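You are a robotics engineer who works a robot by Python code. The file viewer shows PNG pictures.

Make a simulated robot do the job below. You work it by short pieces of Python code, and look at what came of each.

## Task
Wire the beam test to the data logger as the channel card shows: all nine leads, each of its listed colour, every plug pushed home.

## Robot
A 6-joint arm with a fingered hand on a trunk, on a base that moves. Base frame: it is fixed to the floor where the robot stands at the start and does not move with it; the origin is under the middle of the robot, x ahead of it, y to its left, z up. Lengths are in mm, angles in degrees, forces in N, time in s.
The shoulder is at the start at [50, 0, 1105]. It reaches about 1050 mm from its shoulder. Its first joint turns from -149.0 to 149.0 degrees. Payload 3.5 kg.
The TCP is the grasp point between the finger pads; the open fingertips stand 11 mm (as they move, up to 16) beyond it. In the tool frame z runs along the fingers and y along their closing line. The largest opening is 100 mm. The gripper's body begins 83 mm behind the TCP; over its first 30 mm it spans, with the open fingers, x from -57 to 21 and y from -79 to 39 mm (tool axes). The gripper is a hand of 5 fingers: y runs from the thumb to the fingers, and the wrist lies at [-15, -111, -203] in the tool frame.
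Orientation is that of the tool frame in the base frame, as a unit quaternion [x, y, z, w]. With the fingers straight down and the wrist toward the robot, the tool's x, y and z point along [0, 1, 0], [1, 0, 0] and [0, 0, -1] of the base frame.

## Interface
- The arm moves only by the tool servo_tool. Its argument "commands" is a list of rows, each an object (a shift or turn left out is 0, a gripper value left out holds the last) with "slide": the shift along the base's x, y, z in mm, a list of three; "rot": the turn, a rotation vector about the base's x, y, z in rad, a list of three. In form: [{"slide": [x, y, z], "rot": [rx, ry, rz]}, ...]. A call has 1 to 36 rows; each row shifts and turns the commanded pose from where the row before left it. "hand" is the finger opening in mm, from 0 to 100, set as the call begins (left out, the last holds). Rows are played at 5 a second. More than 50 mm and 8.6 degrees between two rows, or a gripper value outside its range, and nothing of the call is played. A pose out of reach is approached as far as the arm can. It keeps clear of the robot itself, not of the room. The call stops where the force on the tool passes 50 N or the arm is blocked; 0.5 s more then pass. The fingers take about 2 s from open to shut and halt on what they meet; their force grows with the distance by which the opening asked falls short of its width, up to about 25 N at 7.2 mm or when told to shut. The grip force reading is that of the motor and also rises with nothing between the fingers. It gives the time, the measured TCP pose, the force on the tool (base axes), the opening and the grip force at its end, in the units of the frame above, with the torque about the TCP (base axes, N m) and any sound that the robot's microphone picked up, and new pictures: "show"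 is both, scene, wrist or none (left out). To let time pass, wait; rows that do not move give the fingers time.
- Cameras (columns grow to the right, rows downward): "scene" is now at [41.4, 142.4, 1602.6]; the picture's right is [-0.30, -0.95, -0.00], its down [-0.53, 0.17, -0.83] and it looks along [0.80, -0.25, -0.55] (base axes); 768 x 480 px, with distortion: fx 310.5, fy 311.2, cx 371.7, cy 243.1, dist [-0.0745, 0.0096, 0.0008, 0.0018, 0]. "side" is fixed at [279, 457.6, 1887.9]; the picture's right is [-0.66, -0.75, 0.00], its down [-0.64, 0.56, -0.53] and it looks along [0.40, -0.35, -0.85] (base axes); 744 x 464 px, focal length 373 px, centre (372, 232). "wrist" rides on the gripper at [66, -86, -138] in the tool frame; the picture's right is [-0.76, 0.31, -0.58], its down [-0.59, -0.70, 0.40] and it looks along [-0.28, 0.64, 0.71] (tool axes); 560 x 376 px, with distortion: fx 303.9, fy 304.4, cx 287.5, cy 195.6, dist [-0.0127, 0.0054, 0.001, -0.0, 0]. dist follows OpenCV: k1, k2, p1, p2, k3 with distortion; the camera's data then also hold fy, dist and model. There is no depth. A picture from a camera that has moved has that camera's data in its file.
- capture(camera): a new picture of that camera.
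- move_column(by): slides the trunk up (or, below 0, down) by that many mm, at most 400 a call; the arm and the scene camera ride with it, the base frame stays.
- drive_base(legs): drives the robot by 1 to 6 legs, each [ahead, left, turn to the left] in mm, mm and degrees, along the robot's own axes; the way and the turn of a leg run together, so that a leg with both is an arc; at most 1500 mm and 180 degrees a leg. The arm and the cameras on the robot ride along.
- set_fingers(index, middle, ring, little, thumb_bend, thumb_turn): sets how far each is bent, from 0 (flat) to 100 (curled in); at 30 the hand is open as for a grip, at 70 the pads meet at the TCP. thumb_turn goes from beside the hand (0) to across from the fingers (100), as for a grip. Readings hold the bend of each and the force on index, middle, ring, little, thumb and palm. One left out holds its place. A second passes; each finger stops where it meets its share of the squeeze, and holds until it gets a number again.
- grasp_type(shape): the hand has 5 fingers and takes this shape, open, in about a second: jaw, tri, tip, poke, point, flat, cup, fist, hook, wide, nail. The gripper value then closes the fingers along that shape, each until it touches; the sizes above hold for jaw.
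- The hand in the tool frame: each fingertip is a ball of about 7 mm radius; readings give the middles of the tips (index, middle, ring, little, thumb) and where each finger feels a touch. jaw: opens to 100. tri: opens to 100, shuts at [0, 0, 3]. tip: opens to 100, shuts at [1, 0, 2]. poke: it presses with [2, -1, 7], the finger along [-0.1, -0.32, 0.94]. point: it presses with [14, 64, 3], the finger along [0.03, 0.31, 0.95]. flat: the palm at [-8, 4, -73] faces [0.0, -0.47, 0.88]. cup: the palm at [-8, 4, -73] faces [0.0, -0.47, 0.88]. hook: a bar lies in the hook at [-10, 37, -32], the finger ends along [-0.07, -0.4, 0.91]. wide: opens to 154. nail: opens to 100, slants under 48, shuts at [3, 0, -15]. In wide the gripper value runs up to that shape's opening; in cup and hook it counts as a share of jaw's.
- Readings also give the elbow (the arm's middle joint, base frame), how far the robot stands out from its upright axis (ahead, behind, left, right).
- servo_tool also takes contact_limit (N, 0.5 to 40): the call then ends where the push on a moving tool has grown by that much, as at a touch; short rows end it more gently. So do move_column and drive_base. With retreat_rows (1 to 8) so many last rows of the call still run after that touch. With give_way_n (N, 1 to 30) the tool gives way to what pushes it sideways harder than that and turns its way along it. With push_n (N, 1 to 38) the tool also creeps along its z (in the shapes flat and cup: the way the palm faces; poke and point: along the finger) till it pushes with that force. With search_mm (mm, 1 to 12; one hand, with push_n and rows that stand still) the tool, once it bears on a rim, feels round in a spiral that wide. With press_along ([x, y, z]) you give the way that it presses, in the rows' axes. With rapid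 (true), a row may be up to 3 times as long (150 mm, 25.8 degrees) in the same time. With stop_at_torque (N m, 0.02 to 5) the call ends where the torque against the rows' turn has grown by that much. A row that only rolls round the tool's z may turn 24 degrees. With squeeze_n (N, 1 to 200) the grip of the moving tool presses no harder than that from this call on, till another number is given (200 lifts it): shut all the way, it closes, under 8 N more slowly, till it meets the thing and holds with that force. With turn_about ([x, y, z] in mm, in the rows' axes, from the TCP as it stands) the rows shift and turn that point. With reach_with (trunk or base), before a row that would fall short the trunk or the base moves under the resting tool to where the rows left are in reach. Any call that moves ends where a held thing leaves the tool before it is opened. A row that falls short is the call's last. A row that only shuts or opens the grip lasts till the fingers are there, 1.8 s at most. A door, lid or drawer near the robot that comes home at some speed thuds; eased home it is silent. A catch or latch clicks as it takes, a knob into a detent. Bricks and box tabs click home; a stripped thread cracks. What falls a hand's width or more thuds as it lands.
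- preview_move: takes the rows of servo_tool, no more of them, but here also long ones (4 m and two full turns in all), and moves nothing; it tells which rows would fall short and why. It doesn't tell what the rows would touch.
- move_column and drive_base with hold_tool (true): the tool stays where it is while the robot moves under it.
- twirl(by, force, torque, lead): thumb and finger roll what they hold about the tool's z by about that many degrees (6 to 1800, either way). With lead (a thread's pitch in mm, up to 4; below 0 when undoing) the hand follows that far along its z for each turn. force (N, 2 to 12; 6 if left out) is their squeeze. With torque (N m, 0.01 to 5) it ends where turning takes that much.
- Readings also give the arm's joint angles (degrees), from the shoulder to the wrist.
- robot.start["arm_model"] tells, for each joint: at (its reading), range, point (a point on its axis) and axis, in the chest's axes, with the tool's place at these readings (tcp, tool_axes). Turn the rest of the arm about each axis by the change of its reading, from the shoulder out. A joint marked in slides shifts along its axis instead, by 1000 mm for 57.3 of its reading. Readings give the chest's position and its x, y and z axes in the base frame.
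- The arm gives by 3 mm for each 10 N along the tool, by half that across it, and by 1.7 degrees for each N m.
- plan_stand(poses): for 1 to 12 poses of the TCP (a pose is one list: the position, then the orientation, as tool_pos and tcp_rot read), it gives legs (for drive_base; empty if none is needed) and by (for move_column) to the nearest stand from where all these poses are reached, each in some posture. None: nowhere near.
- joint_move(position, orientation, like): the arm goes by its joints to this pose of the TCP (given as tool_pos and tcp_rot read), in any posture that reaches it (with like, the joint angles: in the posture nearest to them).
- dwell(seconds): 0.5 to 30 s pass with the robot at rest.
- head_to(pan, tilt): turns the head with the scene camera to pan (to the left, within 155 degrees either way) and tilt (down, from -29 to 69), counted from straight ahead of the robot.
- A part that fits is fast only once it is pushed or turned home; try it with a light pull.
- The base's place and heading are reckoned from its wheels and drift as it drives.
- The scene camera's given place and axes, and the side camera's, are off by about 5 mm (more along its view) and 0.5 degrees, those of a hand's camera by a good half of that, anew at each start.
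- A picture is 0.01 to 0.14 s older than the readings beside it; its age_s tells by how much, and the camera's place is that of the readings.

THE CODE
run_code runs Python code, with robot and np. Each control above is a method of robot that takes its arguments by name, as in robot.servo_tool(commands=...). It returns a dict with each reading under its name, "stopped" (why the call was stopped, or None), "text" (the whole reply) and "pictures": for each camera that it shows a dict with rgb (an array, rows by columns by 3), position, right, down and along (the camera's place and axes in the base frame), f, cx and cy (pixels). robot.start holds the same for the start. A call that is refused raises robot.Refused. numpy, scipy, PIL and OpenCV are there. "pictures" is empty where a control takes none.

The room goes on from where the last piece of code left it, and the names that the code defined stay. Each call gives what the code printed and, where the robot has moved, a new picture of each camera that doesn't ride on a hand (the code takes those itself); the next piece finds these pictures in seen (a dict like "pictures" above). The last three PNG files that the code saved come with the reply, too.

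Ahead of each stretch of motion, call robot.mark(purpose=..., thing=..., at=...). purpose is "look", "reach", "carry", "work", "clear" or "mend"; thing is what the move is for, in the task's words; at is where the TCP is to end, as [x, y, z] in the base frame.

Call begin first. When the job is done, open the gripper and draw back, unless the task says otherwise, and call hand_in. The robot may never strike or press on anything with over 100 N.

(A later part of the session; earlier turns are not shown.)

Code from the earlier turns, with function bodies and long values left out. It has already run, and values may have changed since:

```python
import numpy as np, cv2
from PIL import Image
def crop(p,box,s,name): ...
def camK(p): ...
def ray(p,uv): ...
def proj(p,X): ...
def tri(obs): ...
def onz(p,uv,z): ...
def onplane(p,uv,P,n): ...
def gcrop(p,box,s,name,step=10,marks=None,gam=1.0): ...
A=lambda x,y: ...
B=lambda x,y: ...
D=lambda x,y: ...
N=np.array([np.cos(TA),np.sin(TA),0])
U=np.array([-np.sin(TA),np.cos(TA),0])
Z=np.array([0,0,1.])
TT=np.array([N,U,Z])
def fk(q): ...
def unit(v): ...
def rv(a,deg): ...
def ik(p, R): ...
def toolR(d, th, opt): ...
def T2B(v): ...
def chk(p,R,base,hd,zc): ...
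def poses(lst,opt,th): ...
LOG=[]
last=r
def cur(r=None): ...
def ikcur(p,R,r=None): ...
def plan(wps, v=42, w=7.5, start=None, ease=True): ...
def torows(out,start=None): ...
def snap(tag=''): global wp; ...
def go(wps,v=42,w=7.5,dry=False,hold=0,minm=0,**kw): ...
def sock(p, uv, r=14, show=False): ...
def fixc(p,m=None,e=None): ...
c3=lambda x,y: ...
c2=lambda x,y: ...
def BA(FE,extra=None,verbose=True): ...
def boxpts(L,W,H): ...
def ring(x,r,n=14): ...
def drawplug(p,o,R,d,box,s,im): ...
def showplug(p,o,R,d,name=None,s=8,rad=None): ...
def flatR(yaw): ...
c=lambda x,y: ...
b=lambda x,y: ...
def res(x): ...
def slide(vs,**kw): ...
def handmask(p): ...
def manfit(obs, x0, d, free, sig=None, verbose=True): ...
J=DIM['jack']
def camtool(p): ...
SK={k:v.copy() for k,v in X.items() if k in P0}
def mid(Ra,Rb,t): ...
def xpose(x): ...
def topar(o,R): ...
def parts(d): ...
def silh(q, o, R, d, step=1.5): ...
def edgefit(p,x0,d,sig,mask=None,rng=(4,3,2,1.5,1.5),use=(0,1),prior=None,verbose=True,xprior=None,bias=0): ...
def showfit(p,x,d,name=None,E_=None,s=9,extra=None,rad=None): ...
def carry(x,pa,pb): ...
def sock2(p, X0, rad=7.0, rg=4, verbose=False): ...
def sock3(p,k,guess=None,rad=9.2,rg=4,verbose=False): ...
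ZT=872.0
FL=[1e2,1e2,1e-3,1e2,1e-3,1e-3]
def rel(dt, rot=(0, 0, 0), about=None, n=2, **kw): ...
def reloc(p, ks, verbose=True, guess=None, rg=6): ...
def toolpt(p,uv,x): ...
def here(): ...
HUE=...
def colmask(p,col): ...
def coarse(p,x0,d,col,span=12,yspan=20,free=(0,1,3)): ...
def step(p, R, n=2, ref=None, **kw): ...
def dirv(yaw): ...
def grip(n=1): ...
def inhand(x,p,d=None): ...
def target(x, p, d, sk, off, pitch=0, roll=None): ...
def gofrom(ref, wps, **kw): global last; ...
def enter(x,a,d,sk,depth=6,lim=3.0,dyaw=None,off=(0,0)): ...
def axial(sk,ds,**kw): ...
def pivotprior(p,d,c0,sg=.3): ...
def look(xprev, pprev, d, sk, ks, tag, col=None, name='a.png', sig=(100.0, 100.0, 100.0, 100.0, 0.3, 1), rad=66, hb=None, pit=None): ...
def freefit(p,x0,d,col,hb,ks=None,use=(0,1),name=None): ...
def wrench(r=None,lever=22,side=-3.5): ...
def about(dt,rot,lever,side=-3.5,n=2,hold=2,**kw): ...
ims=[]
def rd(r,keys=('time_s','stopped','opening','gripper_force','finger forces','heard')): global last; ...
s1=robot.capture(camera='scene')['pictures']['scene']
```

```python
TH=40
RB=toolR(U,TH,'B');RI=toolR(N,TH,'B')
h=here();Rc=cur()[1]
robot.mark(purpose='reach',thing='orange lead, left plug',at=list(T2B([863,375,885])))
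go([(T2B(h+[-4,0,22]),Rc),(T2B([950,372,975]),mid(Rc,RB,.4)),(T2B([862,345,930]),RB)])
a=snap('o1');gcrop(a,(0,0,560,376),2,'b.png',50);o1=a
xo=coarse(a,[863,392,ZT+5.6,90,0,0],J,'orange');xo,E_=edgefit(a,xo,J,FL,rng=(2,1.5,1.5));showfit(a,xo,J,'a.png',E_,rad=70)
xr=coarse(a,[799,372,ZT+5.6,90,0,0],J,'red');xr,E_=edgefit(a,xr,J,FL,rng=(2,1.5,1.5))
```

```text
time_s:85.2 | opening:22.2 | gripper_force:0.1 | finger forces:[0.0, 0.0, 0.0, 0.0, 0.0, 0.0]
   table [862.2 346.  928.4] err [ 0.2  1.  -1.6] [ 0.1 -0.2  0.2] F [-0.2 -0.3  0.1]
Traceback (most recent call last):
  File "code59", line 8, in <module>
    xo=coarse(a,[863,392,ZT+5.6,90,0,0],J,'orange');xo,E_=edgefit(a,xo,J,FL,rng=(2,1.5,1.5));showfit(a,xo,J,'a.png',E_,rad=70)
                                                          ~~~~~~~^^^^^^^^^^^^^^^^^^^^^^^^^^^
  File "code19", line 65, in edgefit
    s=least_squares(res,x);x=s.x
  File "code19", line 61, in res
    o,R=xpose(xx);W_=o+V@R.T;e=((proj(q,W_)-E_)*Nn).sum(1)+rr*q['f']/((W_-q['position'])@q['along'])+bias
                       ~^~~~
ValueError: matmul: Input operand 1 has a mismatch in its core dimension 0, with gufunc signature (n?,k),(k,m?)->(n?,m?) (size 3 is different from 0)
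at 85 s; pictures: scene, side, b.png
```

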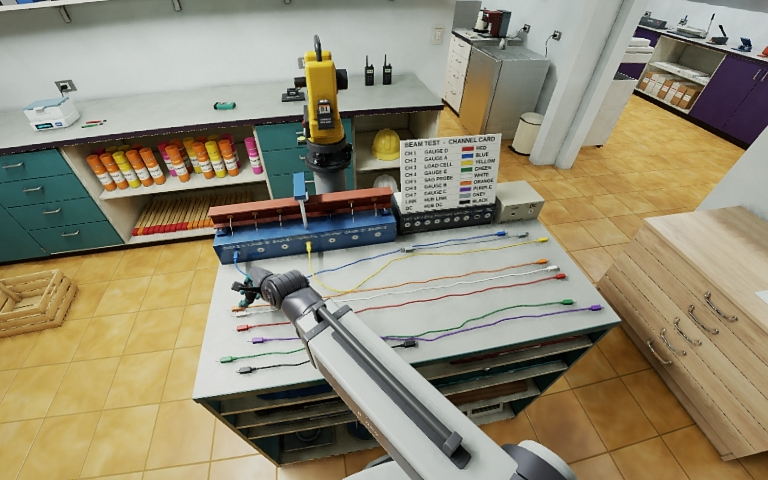

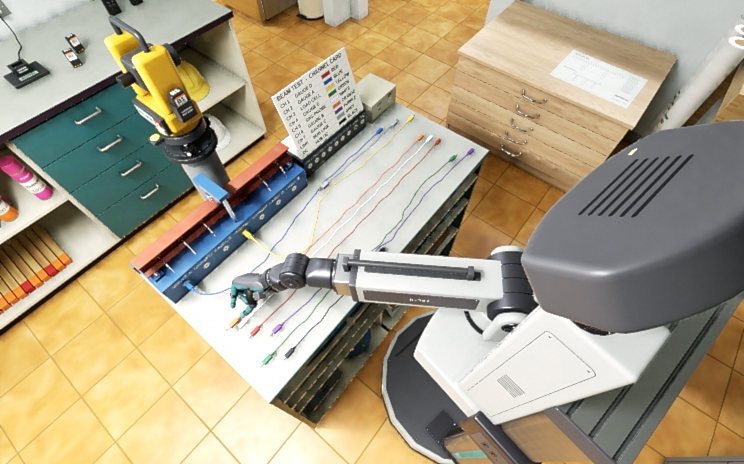

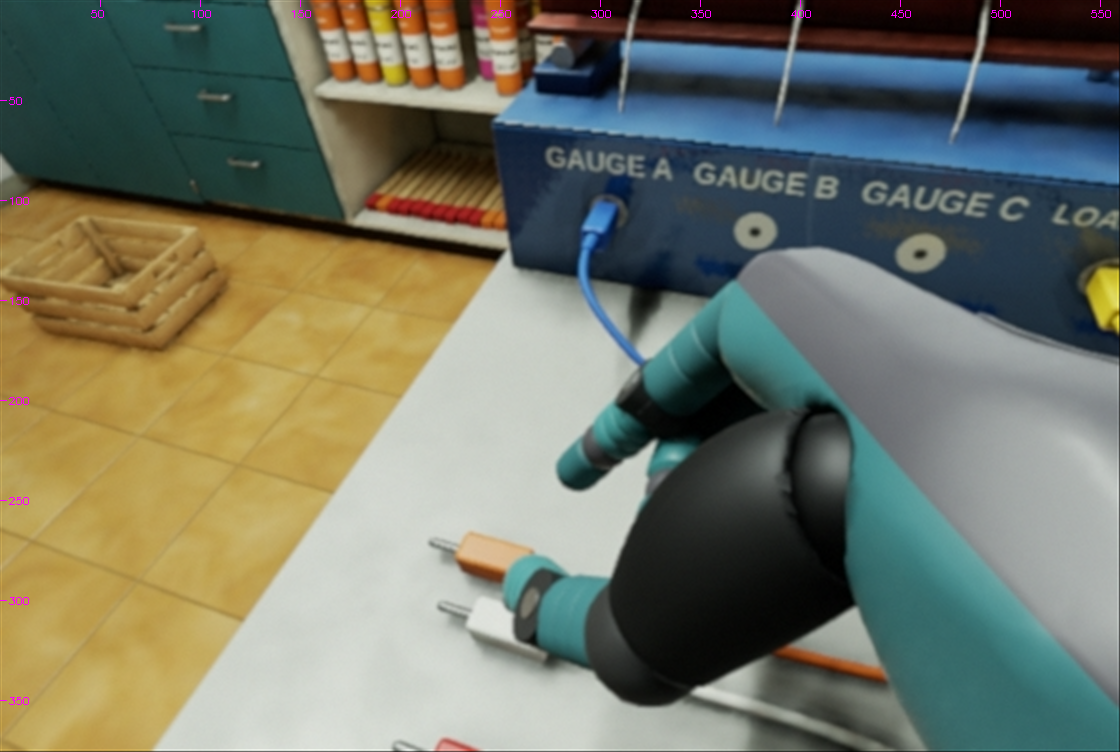

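```python
o1=reloc(o1,['b2','b3'])
def fromtip(p,tipuv,frontuv,d=None):
    d=d or J;q=fixc(p);t=onz(q,tipuv,ZT+d['H']/2);f=onz(q,frontuv,ZT+d['H']/2);v=TT@(t-f);yaw=np.degrees(np.arctan2(v[1],v[0]))
    return np.r_[TT@(t-dirv(yaw)*d['pl']),yaw,0,0]
xo=fromtip(o1,(214.5,271),(268,282));print(xo)
xo=coarse(o1,xo,J,'orange',span=4,yspan=8);xo,E_=edgefit(o1,xo,J,FL,rng=(2,1.5,1.5));showfit(o1,xo,J,'a.png',E_,rad=60)
xw=fromtip(o1,(218.5,302.5),(275,320));print(xw)
xw,E_=edgefit(o1,xw,J,FL,rng=(3,2,1.5));showfit(o1,xw,J,'b.png',E_,rad=60)
print(TT@onz(fixc(o1),(196.5,372),ZT+5.6))
```

```text
reloc ['b2', 'b3'] shift [0.4 0.7 0.5] rot [-0.01, -0.02, 0.04] res [-0.0, 0.0, 0.0, -0.1]
[867.7 388.6 877.6  94.7   0.    0. ]
Traceback (most recent call last):
  File "code60", line 7, in <module>
    xo=coarse(o1,xo,J,'orange',span=4,yspan=8);xo,E_=edgefit(o1,xo,J,FL,rng=(2,1.5,1.5));showfit(o1,xo,J,'a.png',E_,rad=60)
                                                     ~~~~~~~^^^^^^^^^^^^^^^^^^^^^^^^^^^^
  File "code19", line 65, in edgefit
    s=least_squares(res,x);x=s.x
  File "code19", line 61, in res
    o,R=xpose(xx);W_=o+V@R.T;e=((proj(q,W_)-E_)*Nn).sum(1)+rr*q['f']/((W_-q['position'])@q['along'])+bias
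                       ~^~~~
ValueError: matmul: Input operand 1 has a mismatch in its core dimension 0, with gufunc signature (n?,k),(k,m?)->(n?,m?) (size 3 is different from 0)
at 85 s; pictures: none, as the robot has not moved
```

```python
hsv=cv2.cvtColor(o1['rgb'],cv2.COLOR_RGB2HSV);print(hsv[274,245],hsv[284,240],hsv[374,228],hsv[260,245])
HUE['orange']=(5,21,60);HUE['red']=(-10,6,60);HUE['yellow']=(20,36,55);HUE['blue']=(100,122,80);HUE['green']=(52,80,55);HUE['purple']=(122,152,45)
xo=fromtip(o1,(214.5,271),(268,282))
xo=coarse(o1,xo,J,'orange',span=4,yspan=8);xo,E_=edgefit(o1,xo,J,FL,rng=(2,1.5,1.5));showfit(o1,xo,J,'a.png',E_,rad=60)
xw=fromtip(o1,(218.5,302.5),(275,320));print(xw)
xw,E_=edgefit(o1,xw,J,FL,rng=(3,2,1.5));showfit(o1,xw,J,'b.png',E_,rad=60)
print(TT@onz(fixc(o1),(196.5,372),ZT+5.6))
```

```text
[ 17  80 219] [ 12 211 123] [  3  98 216] [ 49  10 211]
o1 fit [867.3 389.8 877.7  90.9  -0.    0. ] sd [0.1 0.2 0.  0.3 0.  0. ] n 61 med|e| 0.3 mean -0.28
[845.8 374.6 877.6  90.6   0.    0. ]
o1 fit [845.6 375.1 877.7  87.7  -0.    0. ] sd [0.1 0.1 0.  0.3 0.  0. ] n 63 med|e| 0.37 mean -0.35
[803.4 382.  877.6]
at 85 s; pictures: a.png, b.png
```

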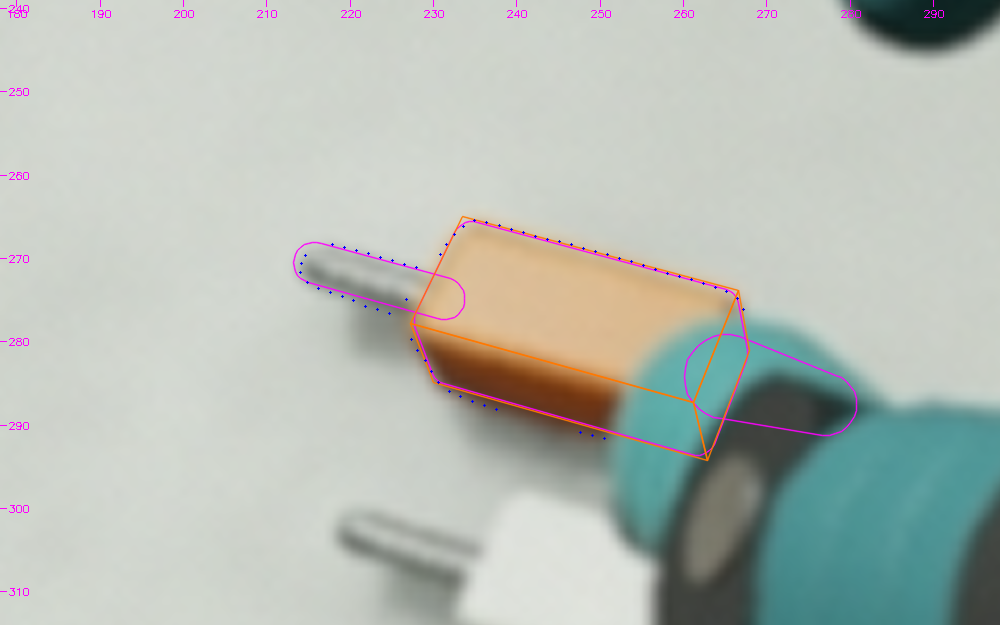

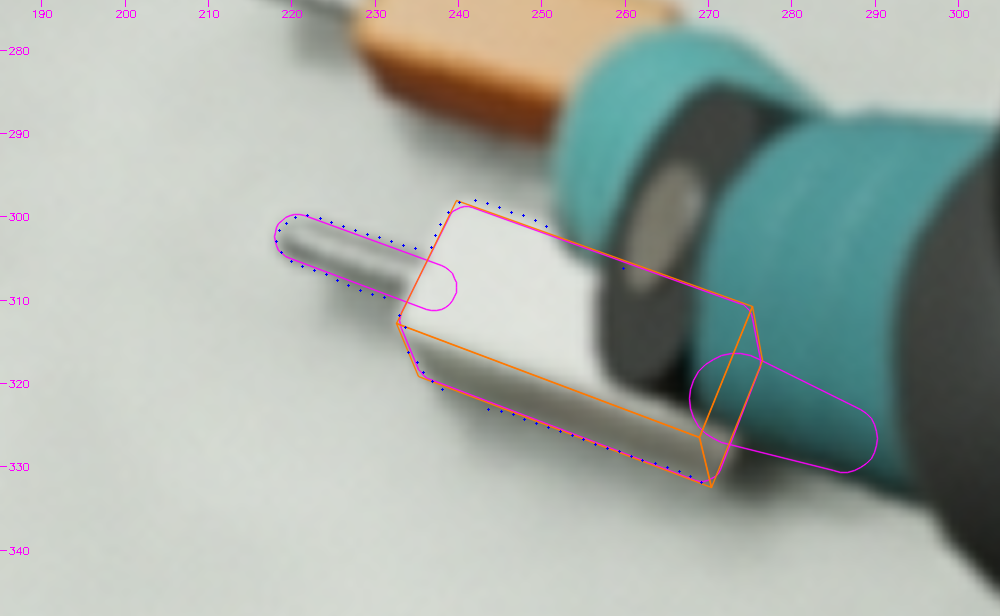

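```python
def grasp_pose(x,d,th,opt,back=14.5,y=2.5):
    o,R=xpose(x);Rg=toolR(R[:,0]*[1,1,0],th,opt);c_=o-R[:,0]*back
    p=c_-Rg@np.array([0,y,3.]);p[2]=ZT+10;return p,Rg
def descend(extra=(0,0),lim=2.0,h=8,**kw):
    return slide([[extra[0]/2,extra[1]/2,-2.2],[extra[0]/2,extra[1]/2,-2.2]]+[[0,0,-1.2]]*int(np.ceil((h-4.4+3)/1.2)),contact_limit=lim,**kw)
xw[3]=89
pg,Rg=grasp_pose(xw,J,TH,'B',back=15.5,y=4.8);print(TT@pg)
robot.mark(purpose='reach',thing='white lead, left plug',at=list(pg))
gofrom(o1,[(pg+Z*30,Rg),(pg+Z*13,Rg)],v=20)
a=reloc(snap('w1'),['b2','b3']);w1=a
xw1,E_=edgefit(a,xw,J,FL,rng=(3,2,1.5));showfit(a,xw1,J,'a.png',E_,rad=60);inhand(xw1,a)
tp,tR=camtool(a);print('index',TT@(tp+tR@np.array(last['fingertips'][0])),'thumb',TT@(tp+tR@np.array(last['fingertips'][4])))
```

```text
[840.5 357.7 882. ]
time_s:86.4 | opening:22.2 | gripper_force:0.0 | finger forces:[0.0, 0.0, 0.1, 0.1, 0.0, 0.0]
   table [839.8 356.2 893.8] err [-0.8 -1.5 -1.2] [0.2 0.  0.3] F [-0.3  0.2  0.2]
reloc ['b2', 'b3'] shift [ 0.3 -0.8  0.1] rot [0.0, -0.01, -0.03] res [0.0, -0.0, -0.0, 0.0]
w1 fit [846.4 375.4 877.7  89.8  -0.    0. ] sd [0.1 0.1 0.  0.3 0.  0. ] n 85 med|e| 0.44 mean -0.37
   centre in tool [-6.6  6.6 17.8] tcp [839.6 355.9 895.5]
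index [858.5 358.6 892.3] thumb [819.3 358.2 892.4]
at 86 s; pictures: scene, side, a.png
```

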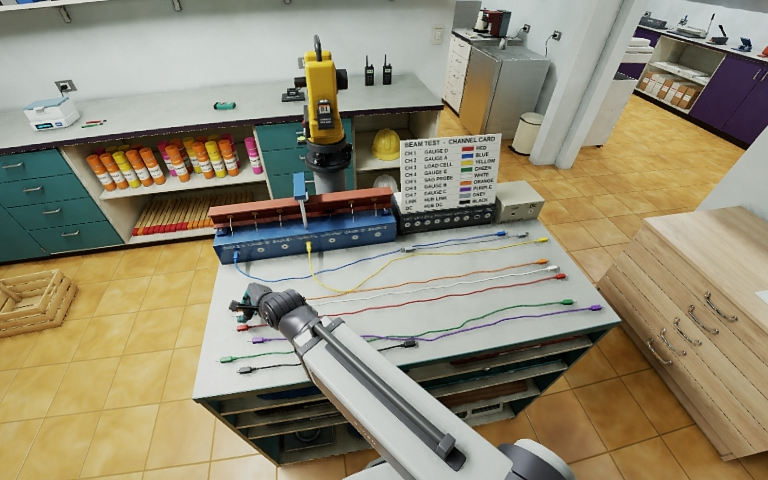

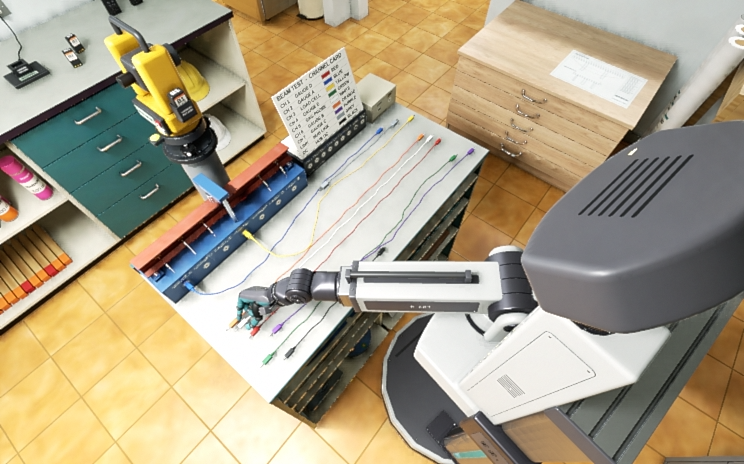

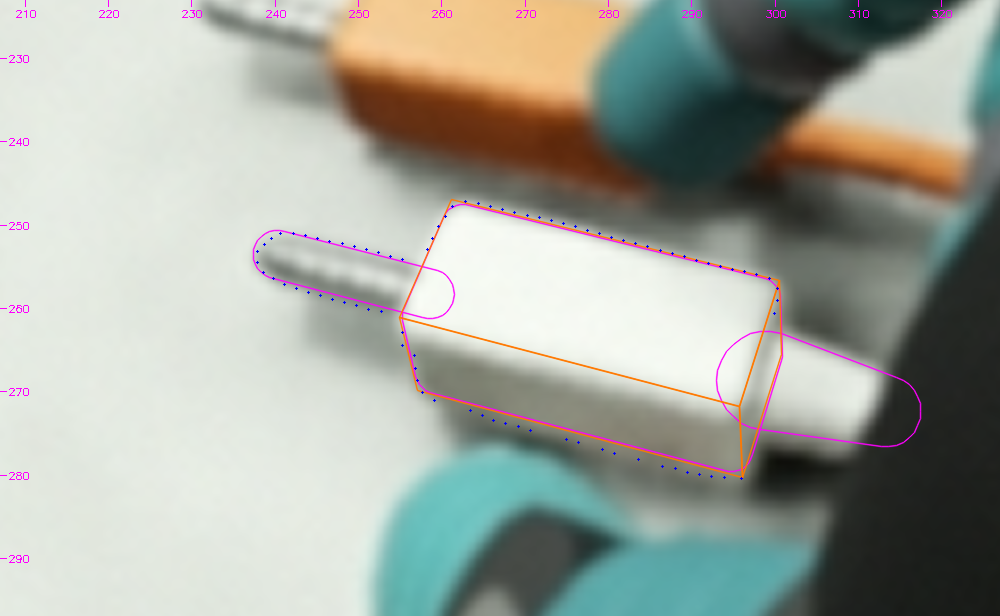

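```python
r=descend((.3,.3),lim=2.0,h=13);print(r['fingertips'],r.get('touch'))
a=reloc(snap('w2'),['b2','b3']);w2=a
xw2,E_=edgefit(a,xw1,J,FL,rng=(4,3,2,1.5));showfit(a,xw2,J,'a.png',E_,rad=60);inhand(xw2,a)
```

```text
time_s:87.9 | stopped:stopped in row 5: the force on the tool chan | opening:21.9 | gripper_force:0.1 | finger forces:[1.0, 0.0, 0.0, 0.0, 0.0, 0.1]
   table [840.4 356.8 888.6] F [-0.1 -0.4  0.7] M [0.051, 0.001, 0.01]
[[0.3, 18.9, 4.4], [-9.2, -12.1, -31.8], [-23.1, -15.6, -41.4], [-33.1, -15.6, -49.1], [-0.4, -20.3, 3.7]] [[2.0, 23.7, 11.3], None, None, None, None]
reloc ['b2', 'b3'] shift [ 0.5 -0.1  0.8] rot [0.02, -0.03, -0.01] res [0.0, -0.0, -0.0, 0.0]
w2 fit [846.3 375.  877.7  89.3  -0.    0. ] sd [0.1 0.1 0.  0.3 0.  0. ] n 82 med|e| 0.55 mean -0.55
   centre in tool [-3.   5.  13.4] tcp [841.  355.5 889.8]
at 88 s; pictures: scene, side, a.png
```

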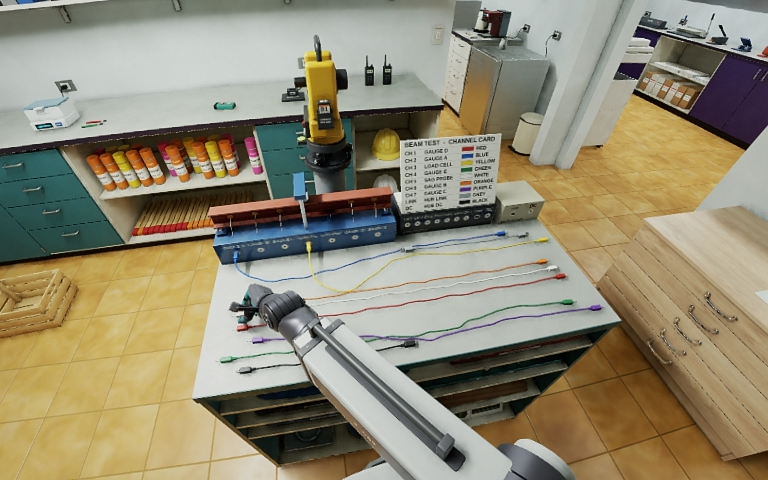

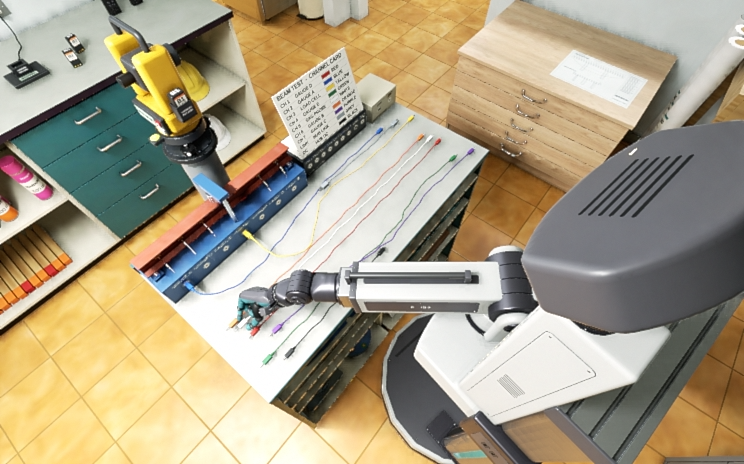

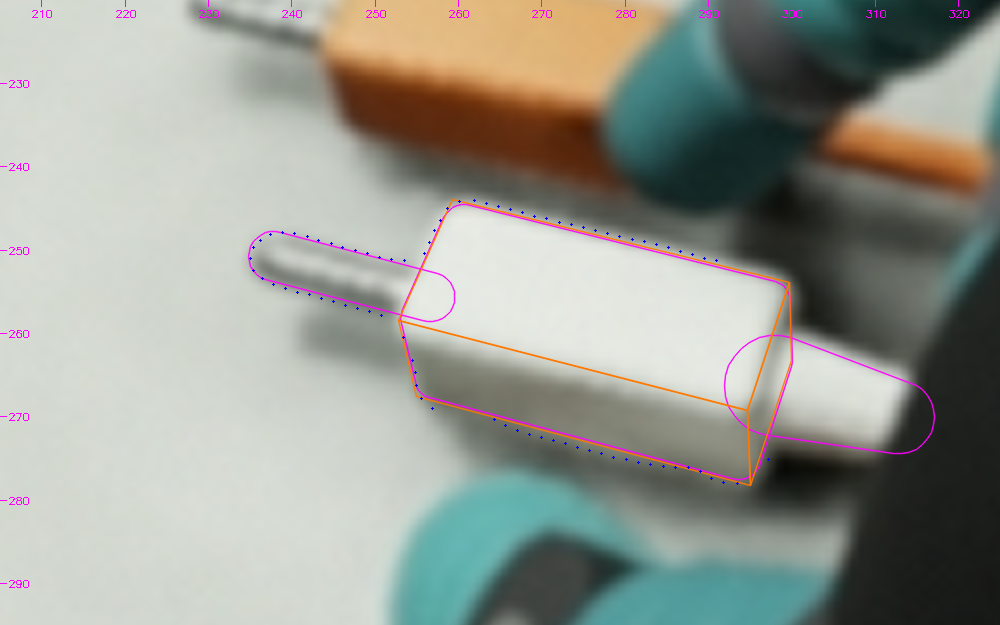

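```python
r=slide([[-1.6,-2,0],[0,0,-1.5],[0,0,-1.5]]+[[0,0,-1.2]]*6,contact_limit=2.5);print(r['fingertips'],r.get('touch'))
a=reloc(snap('w3'),['b2','b3']);w3=a
xw3,E_=edgefit(a,xw2,J,FL,rng=(4,3,2,1.5));showfit(a,xw3,J,'a.png',E_,rad=60);inhand(xw3,a)
```

```text
time_s:89.1 | stopped:stopped in row 4: the force on the tool chan | opening:21.9 | gripper_force:0.1 | finger forces:[0.1, 0.0, 0.1, 0.0, 0.0, 0.0]
   table [839.8 356.7 887.6] F [-0.4  0.4  0.3] M [-0.053, -0.011, -0.01]
[[0.3, 18.9, 4.4], [-9.2, -12.1, -31.8], [-23.1, -15.6, -41.4], [-33.1, -15.6, -49.1], [-0.4, -20.3, 3.7]] None
reloc ['b2', 'b3'] shift [ 0.6 -0.7  0.2] rot [-0.01, -0.01, -0.02] res [0.0, 0.0, -0.0, -0.0]
w3 fit [846.2 375.5 877.7  89.2  -0.    0. ] sd [0.1 0.1 0.  0.3 0.  0. ] n 72 med|e| 0.42 mean -0.34
   centre in tool [-1.9  7.1 13.3] tcp [838.7 355.3 889.1]
at 89 s; pictures: scene, side, a.png
```

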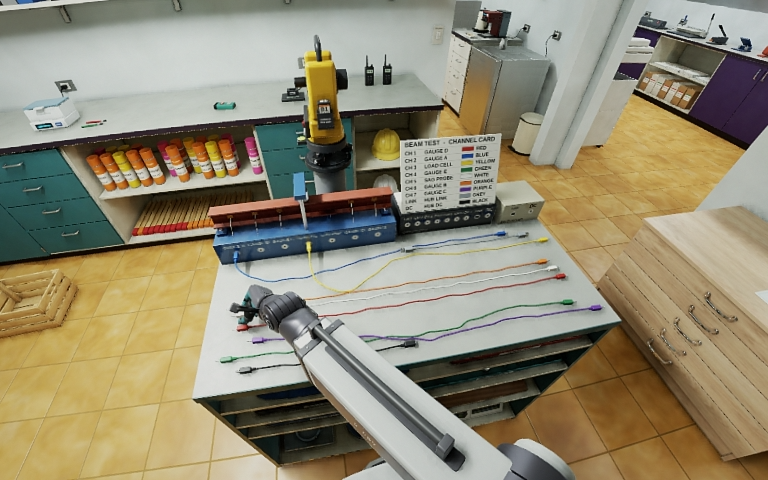

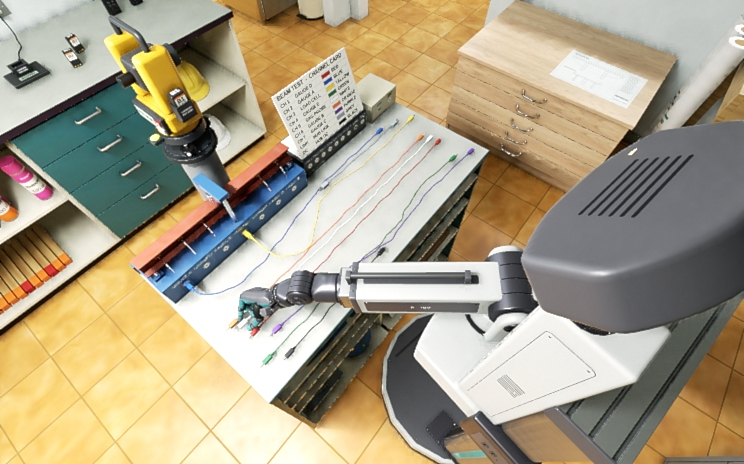

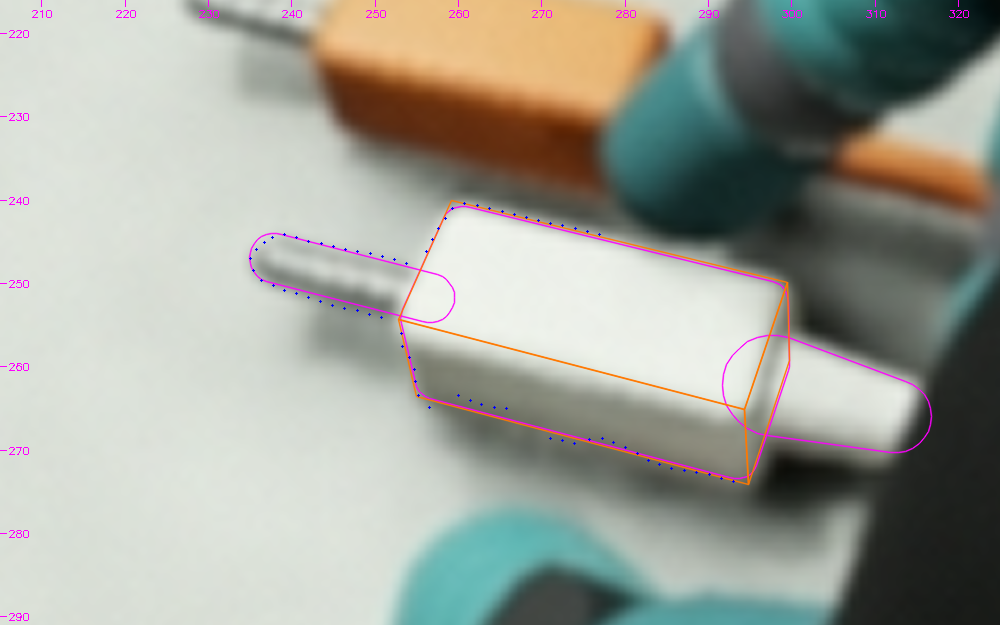

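```python
r=slide([[0,0,0]]*3,hand=15);print(r['fingertips'],r.get('touch'))
r=slide([[0,-.5,-1.5],[0,0,-1.5]]+[[0,0,-1.2]]*6,contact_limit=3);print(r['fingertips'],r.get('touch'))
a=reloc(snap('w4'),['b2','b3']);w4=a
xw4,E_=edgefit(a,xw3,J,FL,rng=(5,4,3,2,1.5));showfit(a,xw4,J,'a.png',E_,rad=60);inhand(xw4,a)
```

```text
time_s:90.4 | opening:15.3 | gripper_force:0.1 | finger forces:[0.0, 0.0, 0.0, 0.0, 0.0, 0.0]
   table [839.8 356.7 887.6] F [-0.5  0.8 -0.6] M [0.008, -0.012, -0.03]
[[0.9, 15.2, 3.5], [-9.8, -11.5, -32.7], [-23.1, -15.6, -41.4], [-33.1, -15.6, -49.1], [0.1, -15.4, 3.4]] None
time_s:92.4 | stopped:stopped in row 8: the force on the tool chan | opening:14.5 | gripper_force:0.0 | finger forces:[0.1, 0.0, 0.0, 0.0, 0.0, 0.0]
   table [838.9 355.8 883.5] F [-0.4  0.2 -0.5] M [0.013, 0.018, 0.02]
[[0.9, 15.2, 3.5], [-9.8, -11.5, -32.7], [-23.1, -15.6, -41.4], [-33.1, -15.6, -49.1], [-0.2, -15.0, 2.9]] None
reloc ['b2', 'b3'] shift [-0.5  0.9  0.3] rot [-0.04, -0.01, 0.04] res [-0.1, 0.1, 0.0, -0.1]
w4 fit [843.5 378.2 877.7  93.   -0.    0. ] sd [0.1 0.2 0.  0.3 0.  0. ] n 43 med|e| 0.15 mean -0.07
   centre in tool [ 4.2  4.7 11.1] tcp [839.3 354.7 883.4]
at 92 s; pictures: scene, side, a.png
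```

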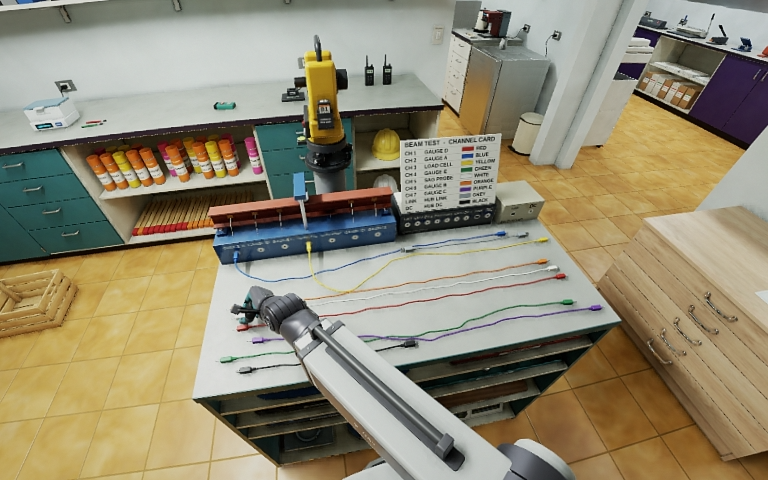

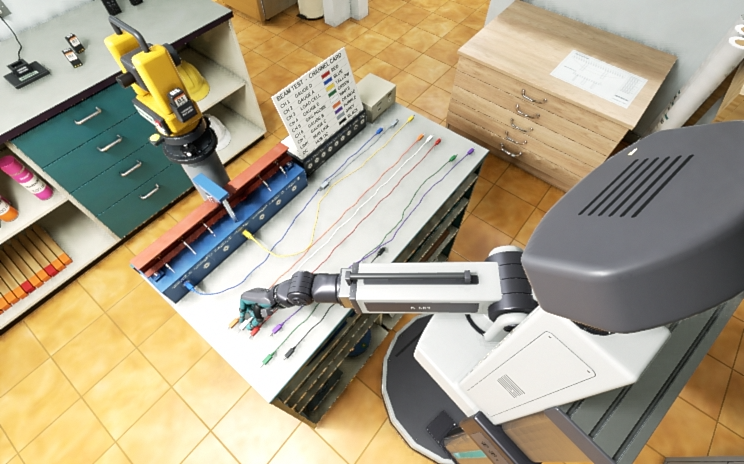

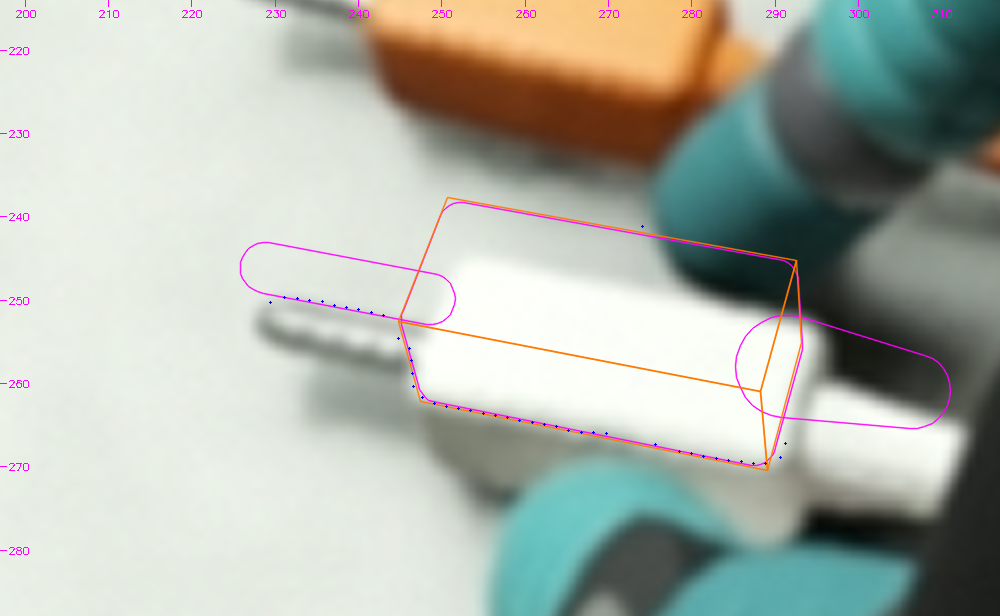

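```python
xw4=fromtip(w4,(227.5,252.5),(294,267));xw4,E_=edgefit(w4,xw4,J,FL,rng=(2,1.5,1.5));inhand(xw4,w4);showfit(w4,xw4,J,'b.png',E_,rad=60)
pg,Rg=grasp_pose(xw4,J,TH,'B',back=14.5,y=0.5);pg[2]=881.8;print(TT@pg)
step(pg,Rg,2,w4);print(last['fingertips'],last.get('touch'))
def grip():
    r=slide([[0,0,0]],hand=0,squeeze_n=25)
    if r['gripper_force']<5 or min(r['finger forces'][0],r['finger forces'][4])<4: r=slide([[0,0,0]]*4)
    print(r['fingertips'][0],r['fingertips'][4],r.get('touch'));return r
grip()
a=reloc(snap('w5'),['b2','b3']);w5=a
gcrop(a,(205,215,325,290),9,'a.png')
```

```text
w4 fit [839.4 375.4 877.7  92.4  -0.    0. ] sd [0.1 0.1 0.  0.4 0.  0. ] n 60 med|e| 0.3 mean -0.23
   centre in tool [1.9 0.5 9.2] tcp [839.3 354.7 883.4]
[839.5 359.  881.8]
time_s:93.2 | opening:15.0 | gripper_force:0.1 | finger forces:[0.0, 0.0, 0.0, 0.0, 2.5, 0.0]
[[1.3, 14.7, 2.9], [-9.8, -11.5, -32.7], [-23.1, -15.6, -41.4], [-33.1, -15.6, -49.1], [1.1, -14.7, 2.5]] [None, None, None, None, [-4.2, -14.4, 11.0]]
time_s:94.1 | opening:18.1 | gripper_force:10.9 | finger forces:[15.4, 0.0, 0.1, 0.0, 15.6, 0.0]
   table [840.7 359.8 879.3] F [-0.2 -0.5 -0.1] M [0.023, 0.016, 0.01]
[2.1, 12.4, 3.3] [1.2, -8.7, 1.1] [[2.6, 8.7, 2.7], None, None, None, [1.3, -3.6, 1.5]]
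reloc ['b2', 'b3'] shift [-0.1  0.4 -0.1] rot [-0.03, -0.0, 0.03] res [-0.0, 0.1, 0.0, -0.1]
at 94 s; pictures: scene, side, b.png, a.png
```

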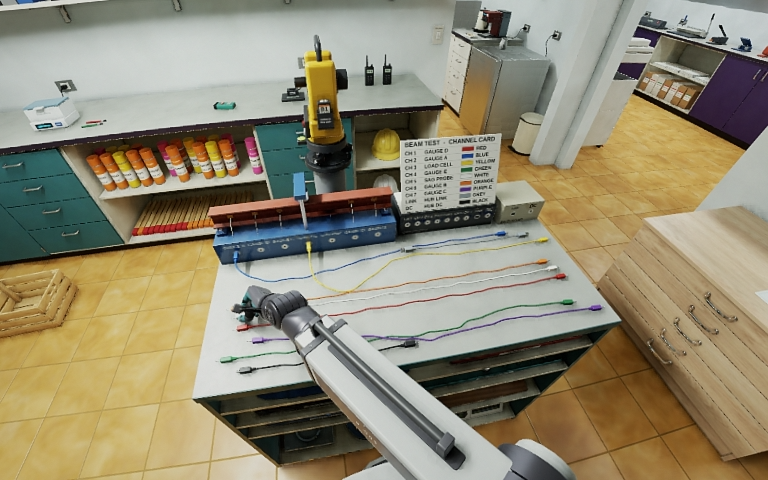

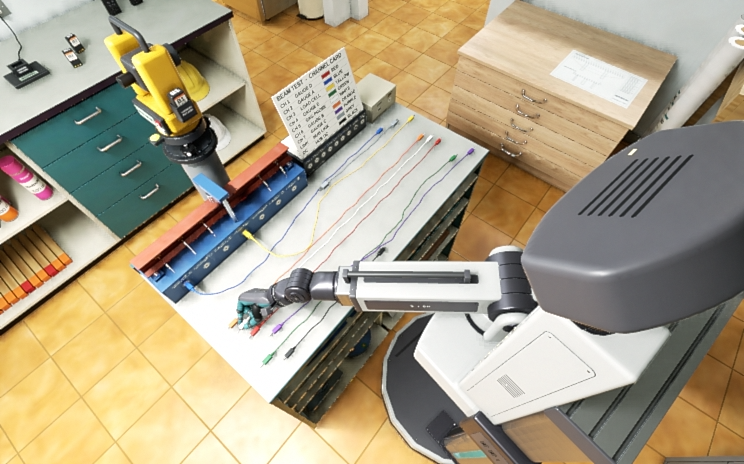

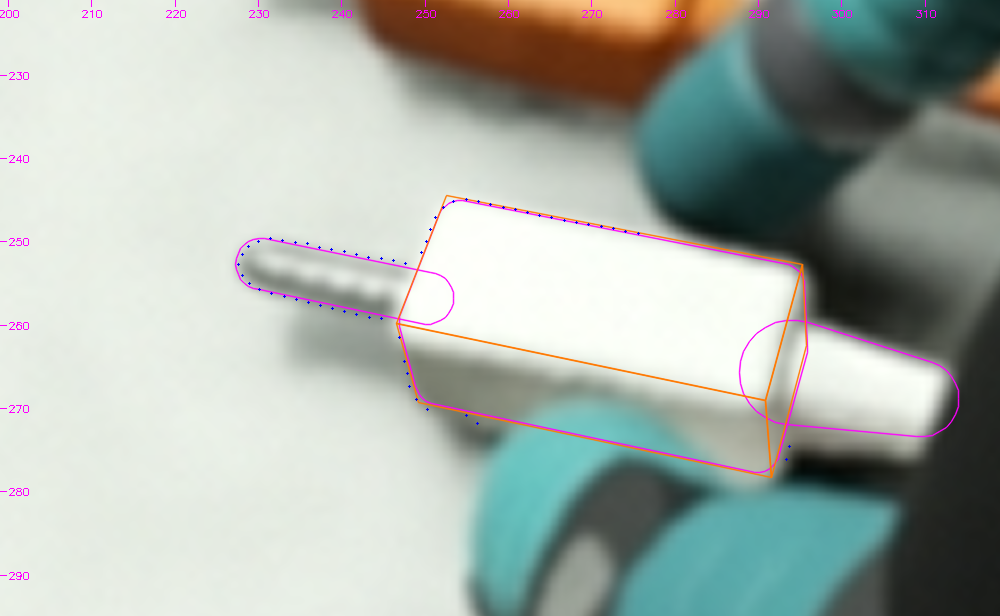

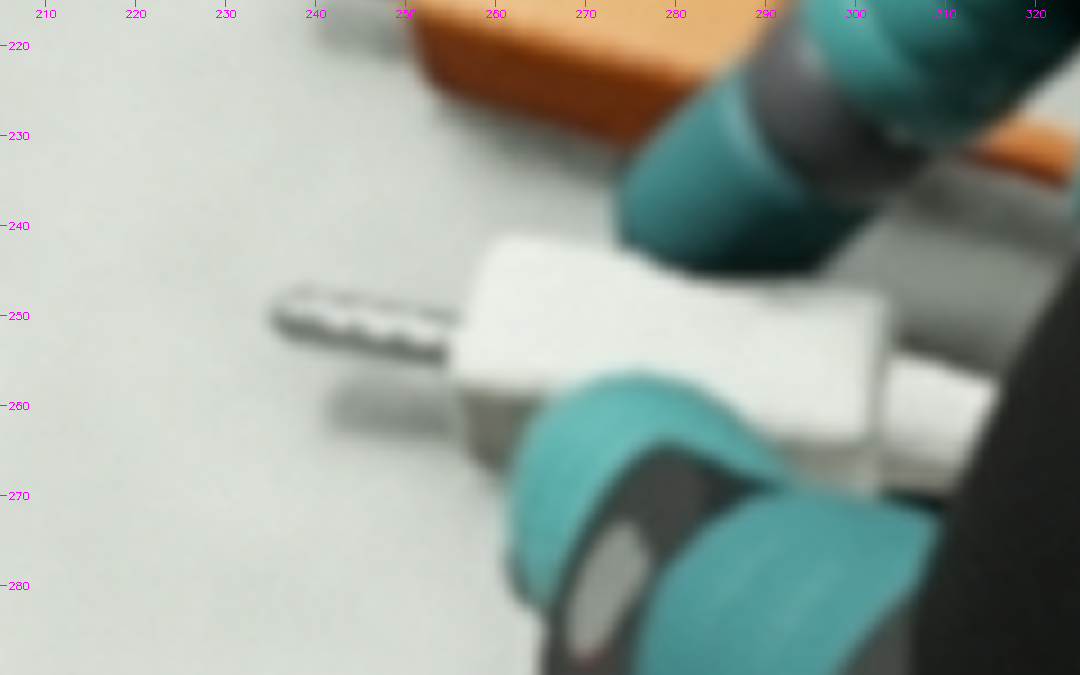

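```python
def heldfit(p,xp,d,col=None,hb=3.0,pit=None,name=None,rng=None,sig=(1e2,1e2,1e2,1e2,.3,1),extra=None,rad=66,use=(0,1)):
    tp,tR=camtool(p);xp=np.array(xp,float)
    if pit is not None: xp[4]=pit
    o,R=xpose(xp);cen=o-R[:,0]*d['L']/2;v=unit(cen-fixc(p)['position']);xp[:3]+=TT@(v*(tp[2]-hb-cen[2])/v[2])
    o,R=xpose(xp);c0=tR.T@(o-R[:,0]*d['L']/2-tp)
    x0=coarse(p,xp,d,col,span=3,yspan=10) if col else xp
    x,E_=edgefit(p,x0,d,sig,xprior=xp,rng=rng or((2,1.5,1.5) if col else (3,2,1.5,1.5)),prior=pivotprior(p,d,c0,.1),use=use)
    inhand(x,p,d)
    if name: showfit(p,x,d,name,E_,extra=extra,rad=rad)
    return x
xw5=heldfit(w5,fromtip(w5,(234.8,249.7),(303,259.5)),J,name='b.png')
pt,Rt=target(xw5,w5,J,'b5',8);R0_=camtool(w5)[1];h=TT@camtool(w5)[0];print(TT@pt)
robot.mark(purpose='carry',thing='white lead, left plug to SAG PROBE',at=list(pt))
gofrom(w5,[(T2B(h+[1,0,16]),R0_),(T2B([885,335,950]),mid(R0_,Rt,.4)),(T2B([955,220,975]),mid(R0_,Rt,.85)),(pt+T2B([-18,10,18]),Rt),(pt,Rt)],v=40,w=7)
a=reloc(snap('w6'),['b5','b6','b7']);w6=a
x=heldfit(a,carry(xw5,w5,a),J,name='a.png',extra=[SK['b5']]);o,R=xpose(x);print(TT@(SK['b5']-o-R[:,0]*J['pl']),last['fingertips'][0],last['fingertips'][4])
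gcrop(a,(0,0,560,376),2,'c.png',50)
```

```text
w5 fit [840.3 375.1 878.5  98.1  -0.1   0.2] sd [0.1 0.1 0.1 0.4 0.3 1. ] n 56 med|e| 0.33 mean -0.26
   centre in tool [0.3 2.9 4.2] tcp [839.4 358.9 881.6]
[1002.8  100.5  920.7]
time_s:98.5 | opening:8.9 | gripper_force:11.0 | finger forces:[9.0, 0.0, 0.0, 0.0, 9.1, 0.0]
   table [1003.4  101.5  920.4] err [ 0.6  1.1 -0.3] [0.5 0.  0. ] F [-0.  -0.7 -0.1]
reloc ['b5', 'b6', 'b7'] shift [-0.5 -1.7 -0.2] rot [0.01, 0.01, -0.02] res [-0.0, -0.0, 0.0, -0.0, 0.0, 0.1]
w6 fit [1018.5   97.3  917.6   -4.2    0.2    1.3] sd [0.1 0.1 0.1 0.6 0.3 1. ] n 50 med|e| 0.5 mean -0.09
   centre in tool [1.  2.4 4.8] tcp [1001.7  101.   920.6]
[ 8.3  1.2 -0. ] [1.3, 13.1, 2.9] [2.4, -7.5, 2.2]
at 99 s; pictures: scene, side, b.png, a.png, c.png
```

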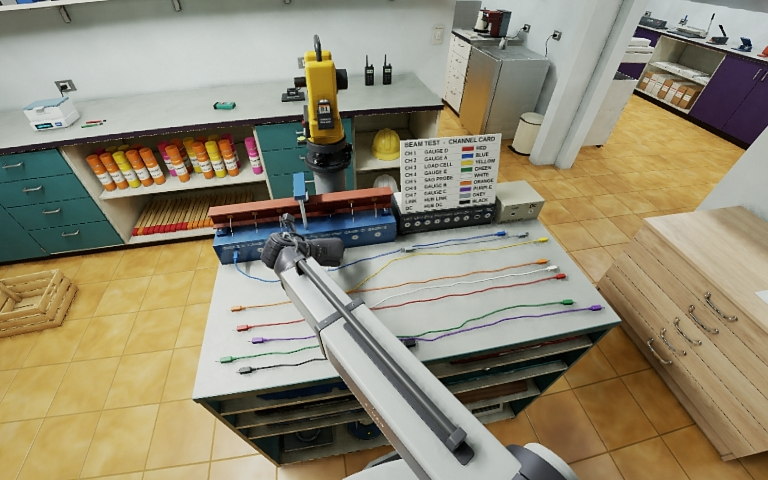

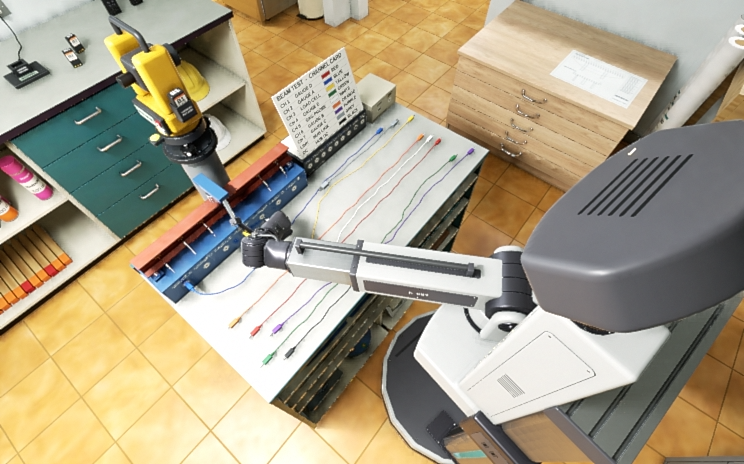

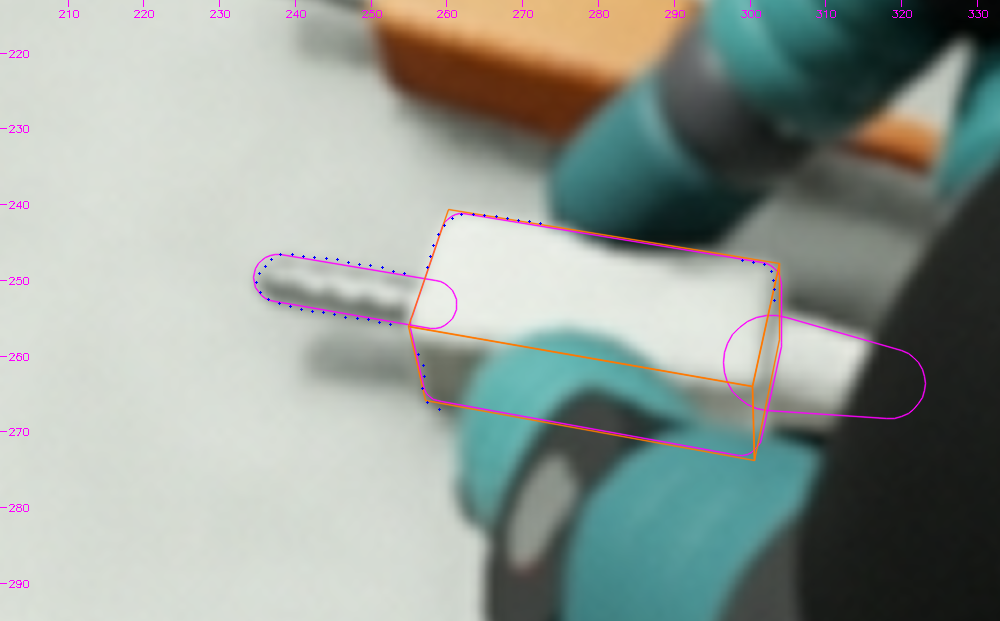

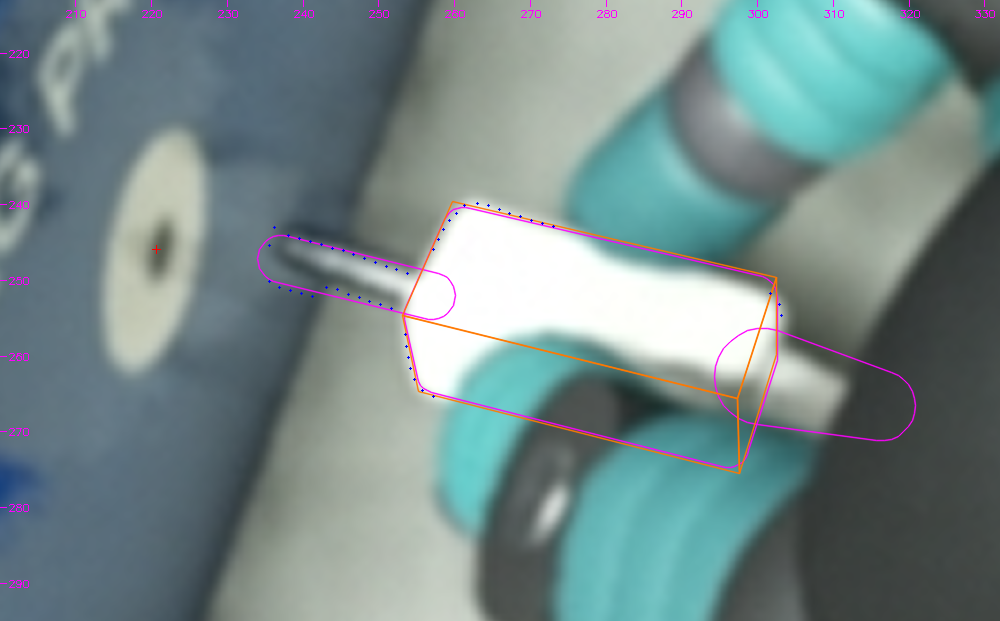

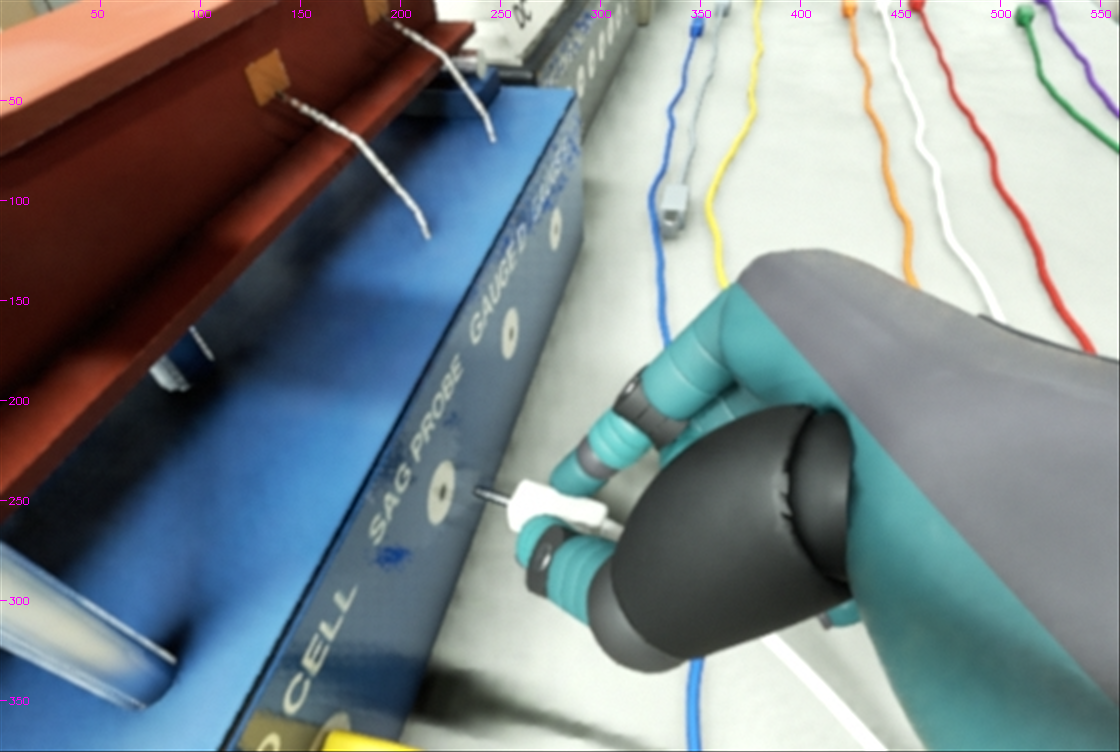

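```python
def tipof(x,d=None): o,R=xpose(x);return o+R[:,0]*(d or J)['pl']
x=heldfit(w6,x,J,pit=2,use=(0,1));e=TT@(SK['b5']-tipof(x));print(e)
robot.mark(purpose='work',thing='white plug into SAG PROBE',at=list(pt+N*22))
r=slide([[3.5,e[1]+.4,e[2]],[e[0]-1.3-3.5,0,0]])
a=reloc(snap('w7'),['b5','b6','b7']);w7=a
x=heldfit(a,carry(x,w6,a),J,name='a.png',extra=[SK['b5']]);print(TT@(SK['b5']-tipof(x)),last['fingertips'][0],last['fingertips'][4])
gcrop(a,(210,220,320,280),9,'b.png',gam=1.0)
```

```text
w6 fit [1018.4   97.7  918.1   -5.     2.     1.5] sd [0.1 0.1 0.1 0.4 0.3 1. ] n 55 med|e| 0.47 mean 0.13
   centre in tool [0.9 1.8 4.7] tcp [1001.7  101.   920.6]
[ 8.4  0.9 -0.9]
time_s:99.4 | opening:8.9 | gripper_force:10.7 | finger forces:[9.1, 0.0, 0.0, 0.1, 9.0, 0.0]
   table [1009.4  103.3  919.5] F [ 1.   0.9 -0.2] M [0.006, -0.021, -0.03]
reloc ['b5', 'b6', 'b7'] shift [ 0.7 -0.8  0.7] rot [-0.04, -0.02, -0.01] res [0.0, -0.1, -0.1, 0.1, 0.1, -0.1]
w7 fit [1025.6   98.8  917.5   -6.9    2.     2.2] sd [0.1 0.1 0.1 0.4 0.3 1. ] n 57 med|e| 0.34 mean -0.27
   centre in tool [1.  2.  4.7] tcp [1008.8  102.7  920. ]
[ 1.3  0.4 -0.3] [1.3, 13.1, 2.9] [2.4, -7.5, 2.2]
at 99 s; pictures: scene, side, a.png, b.png
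```

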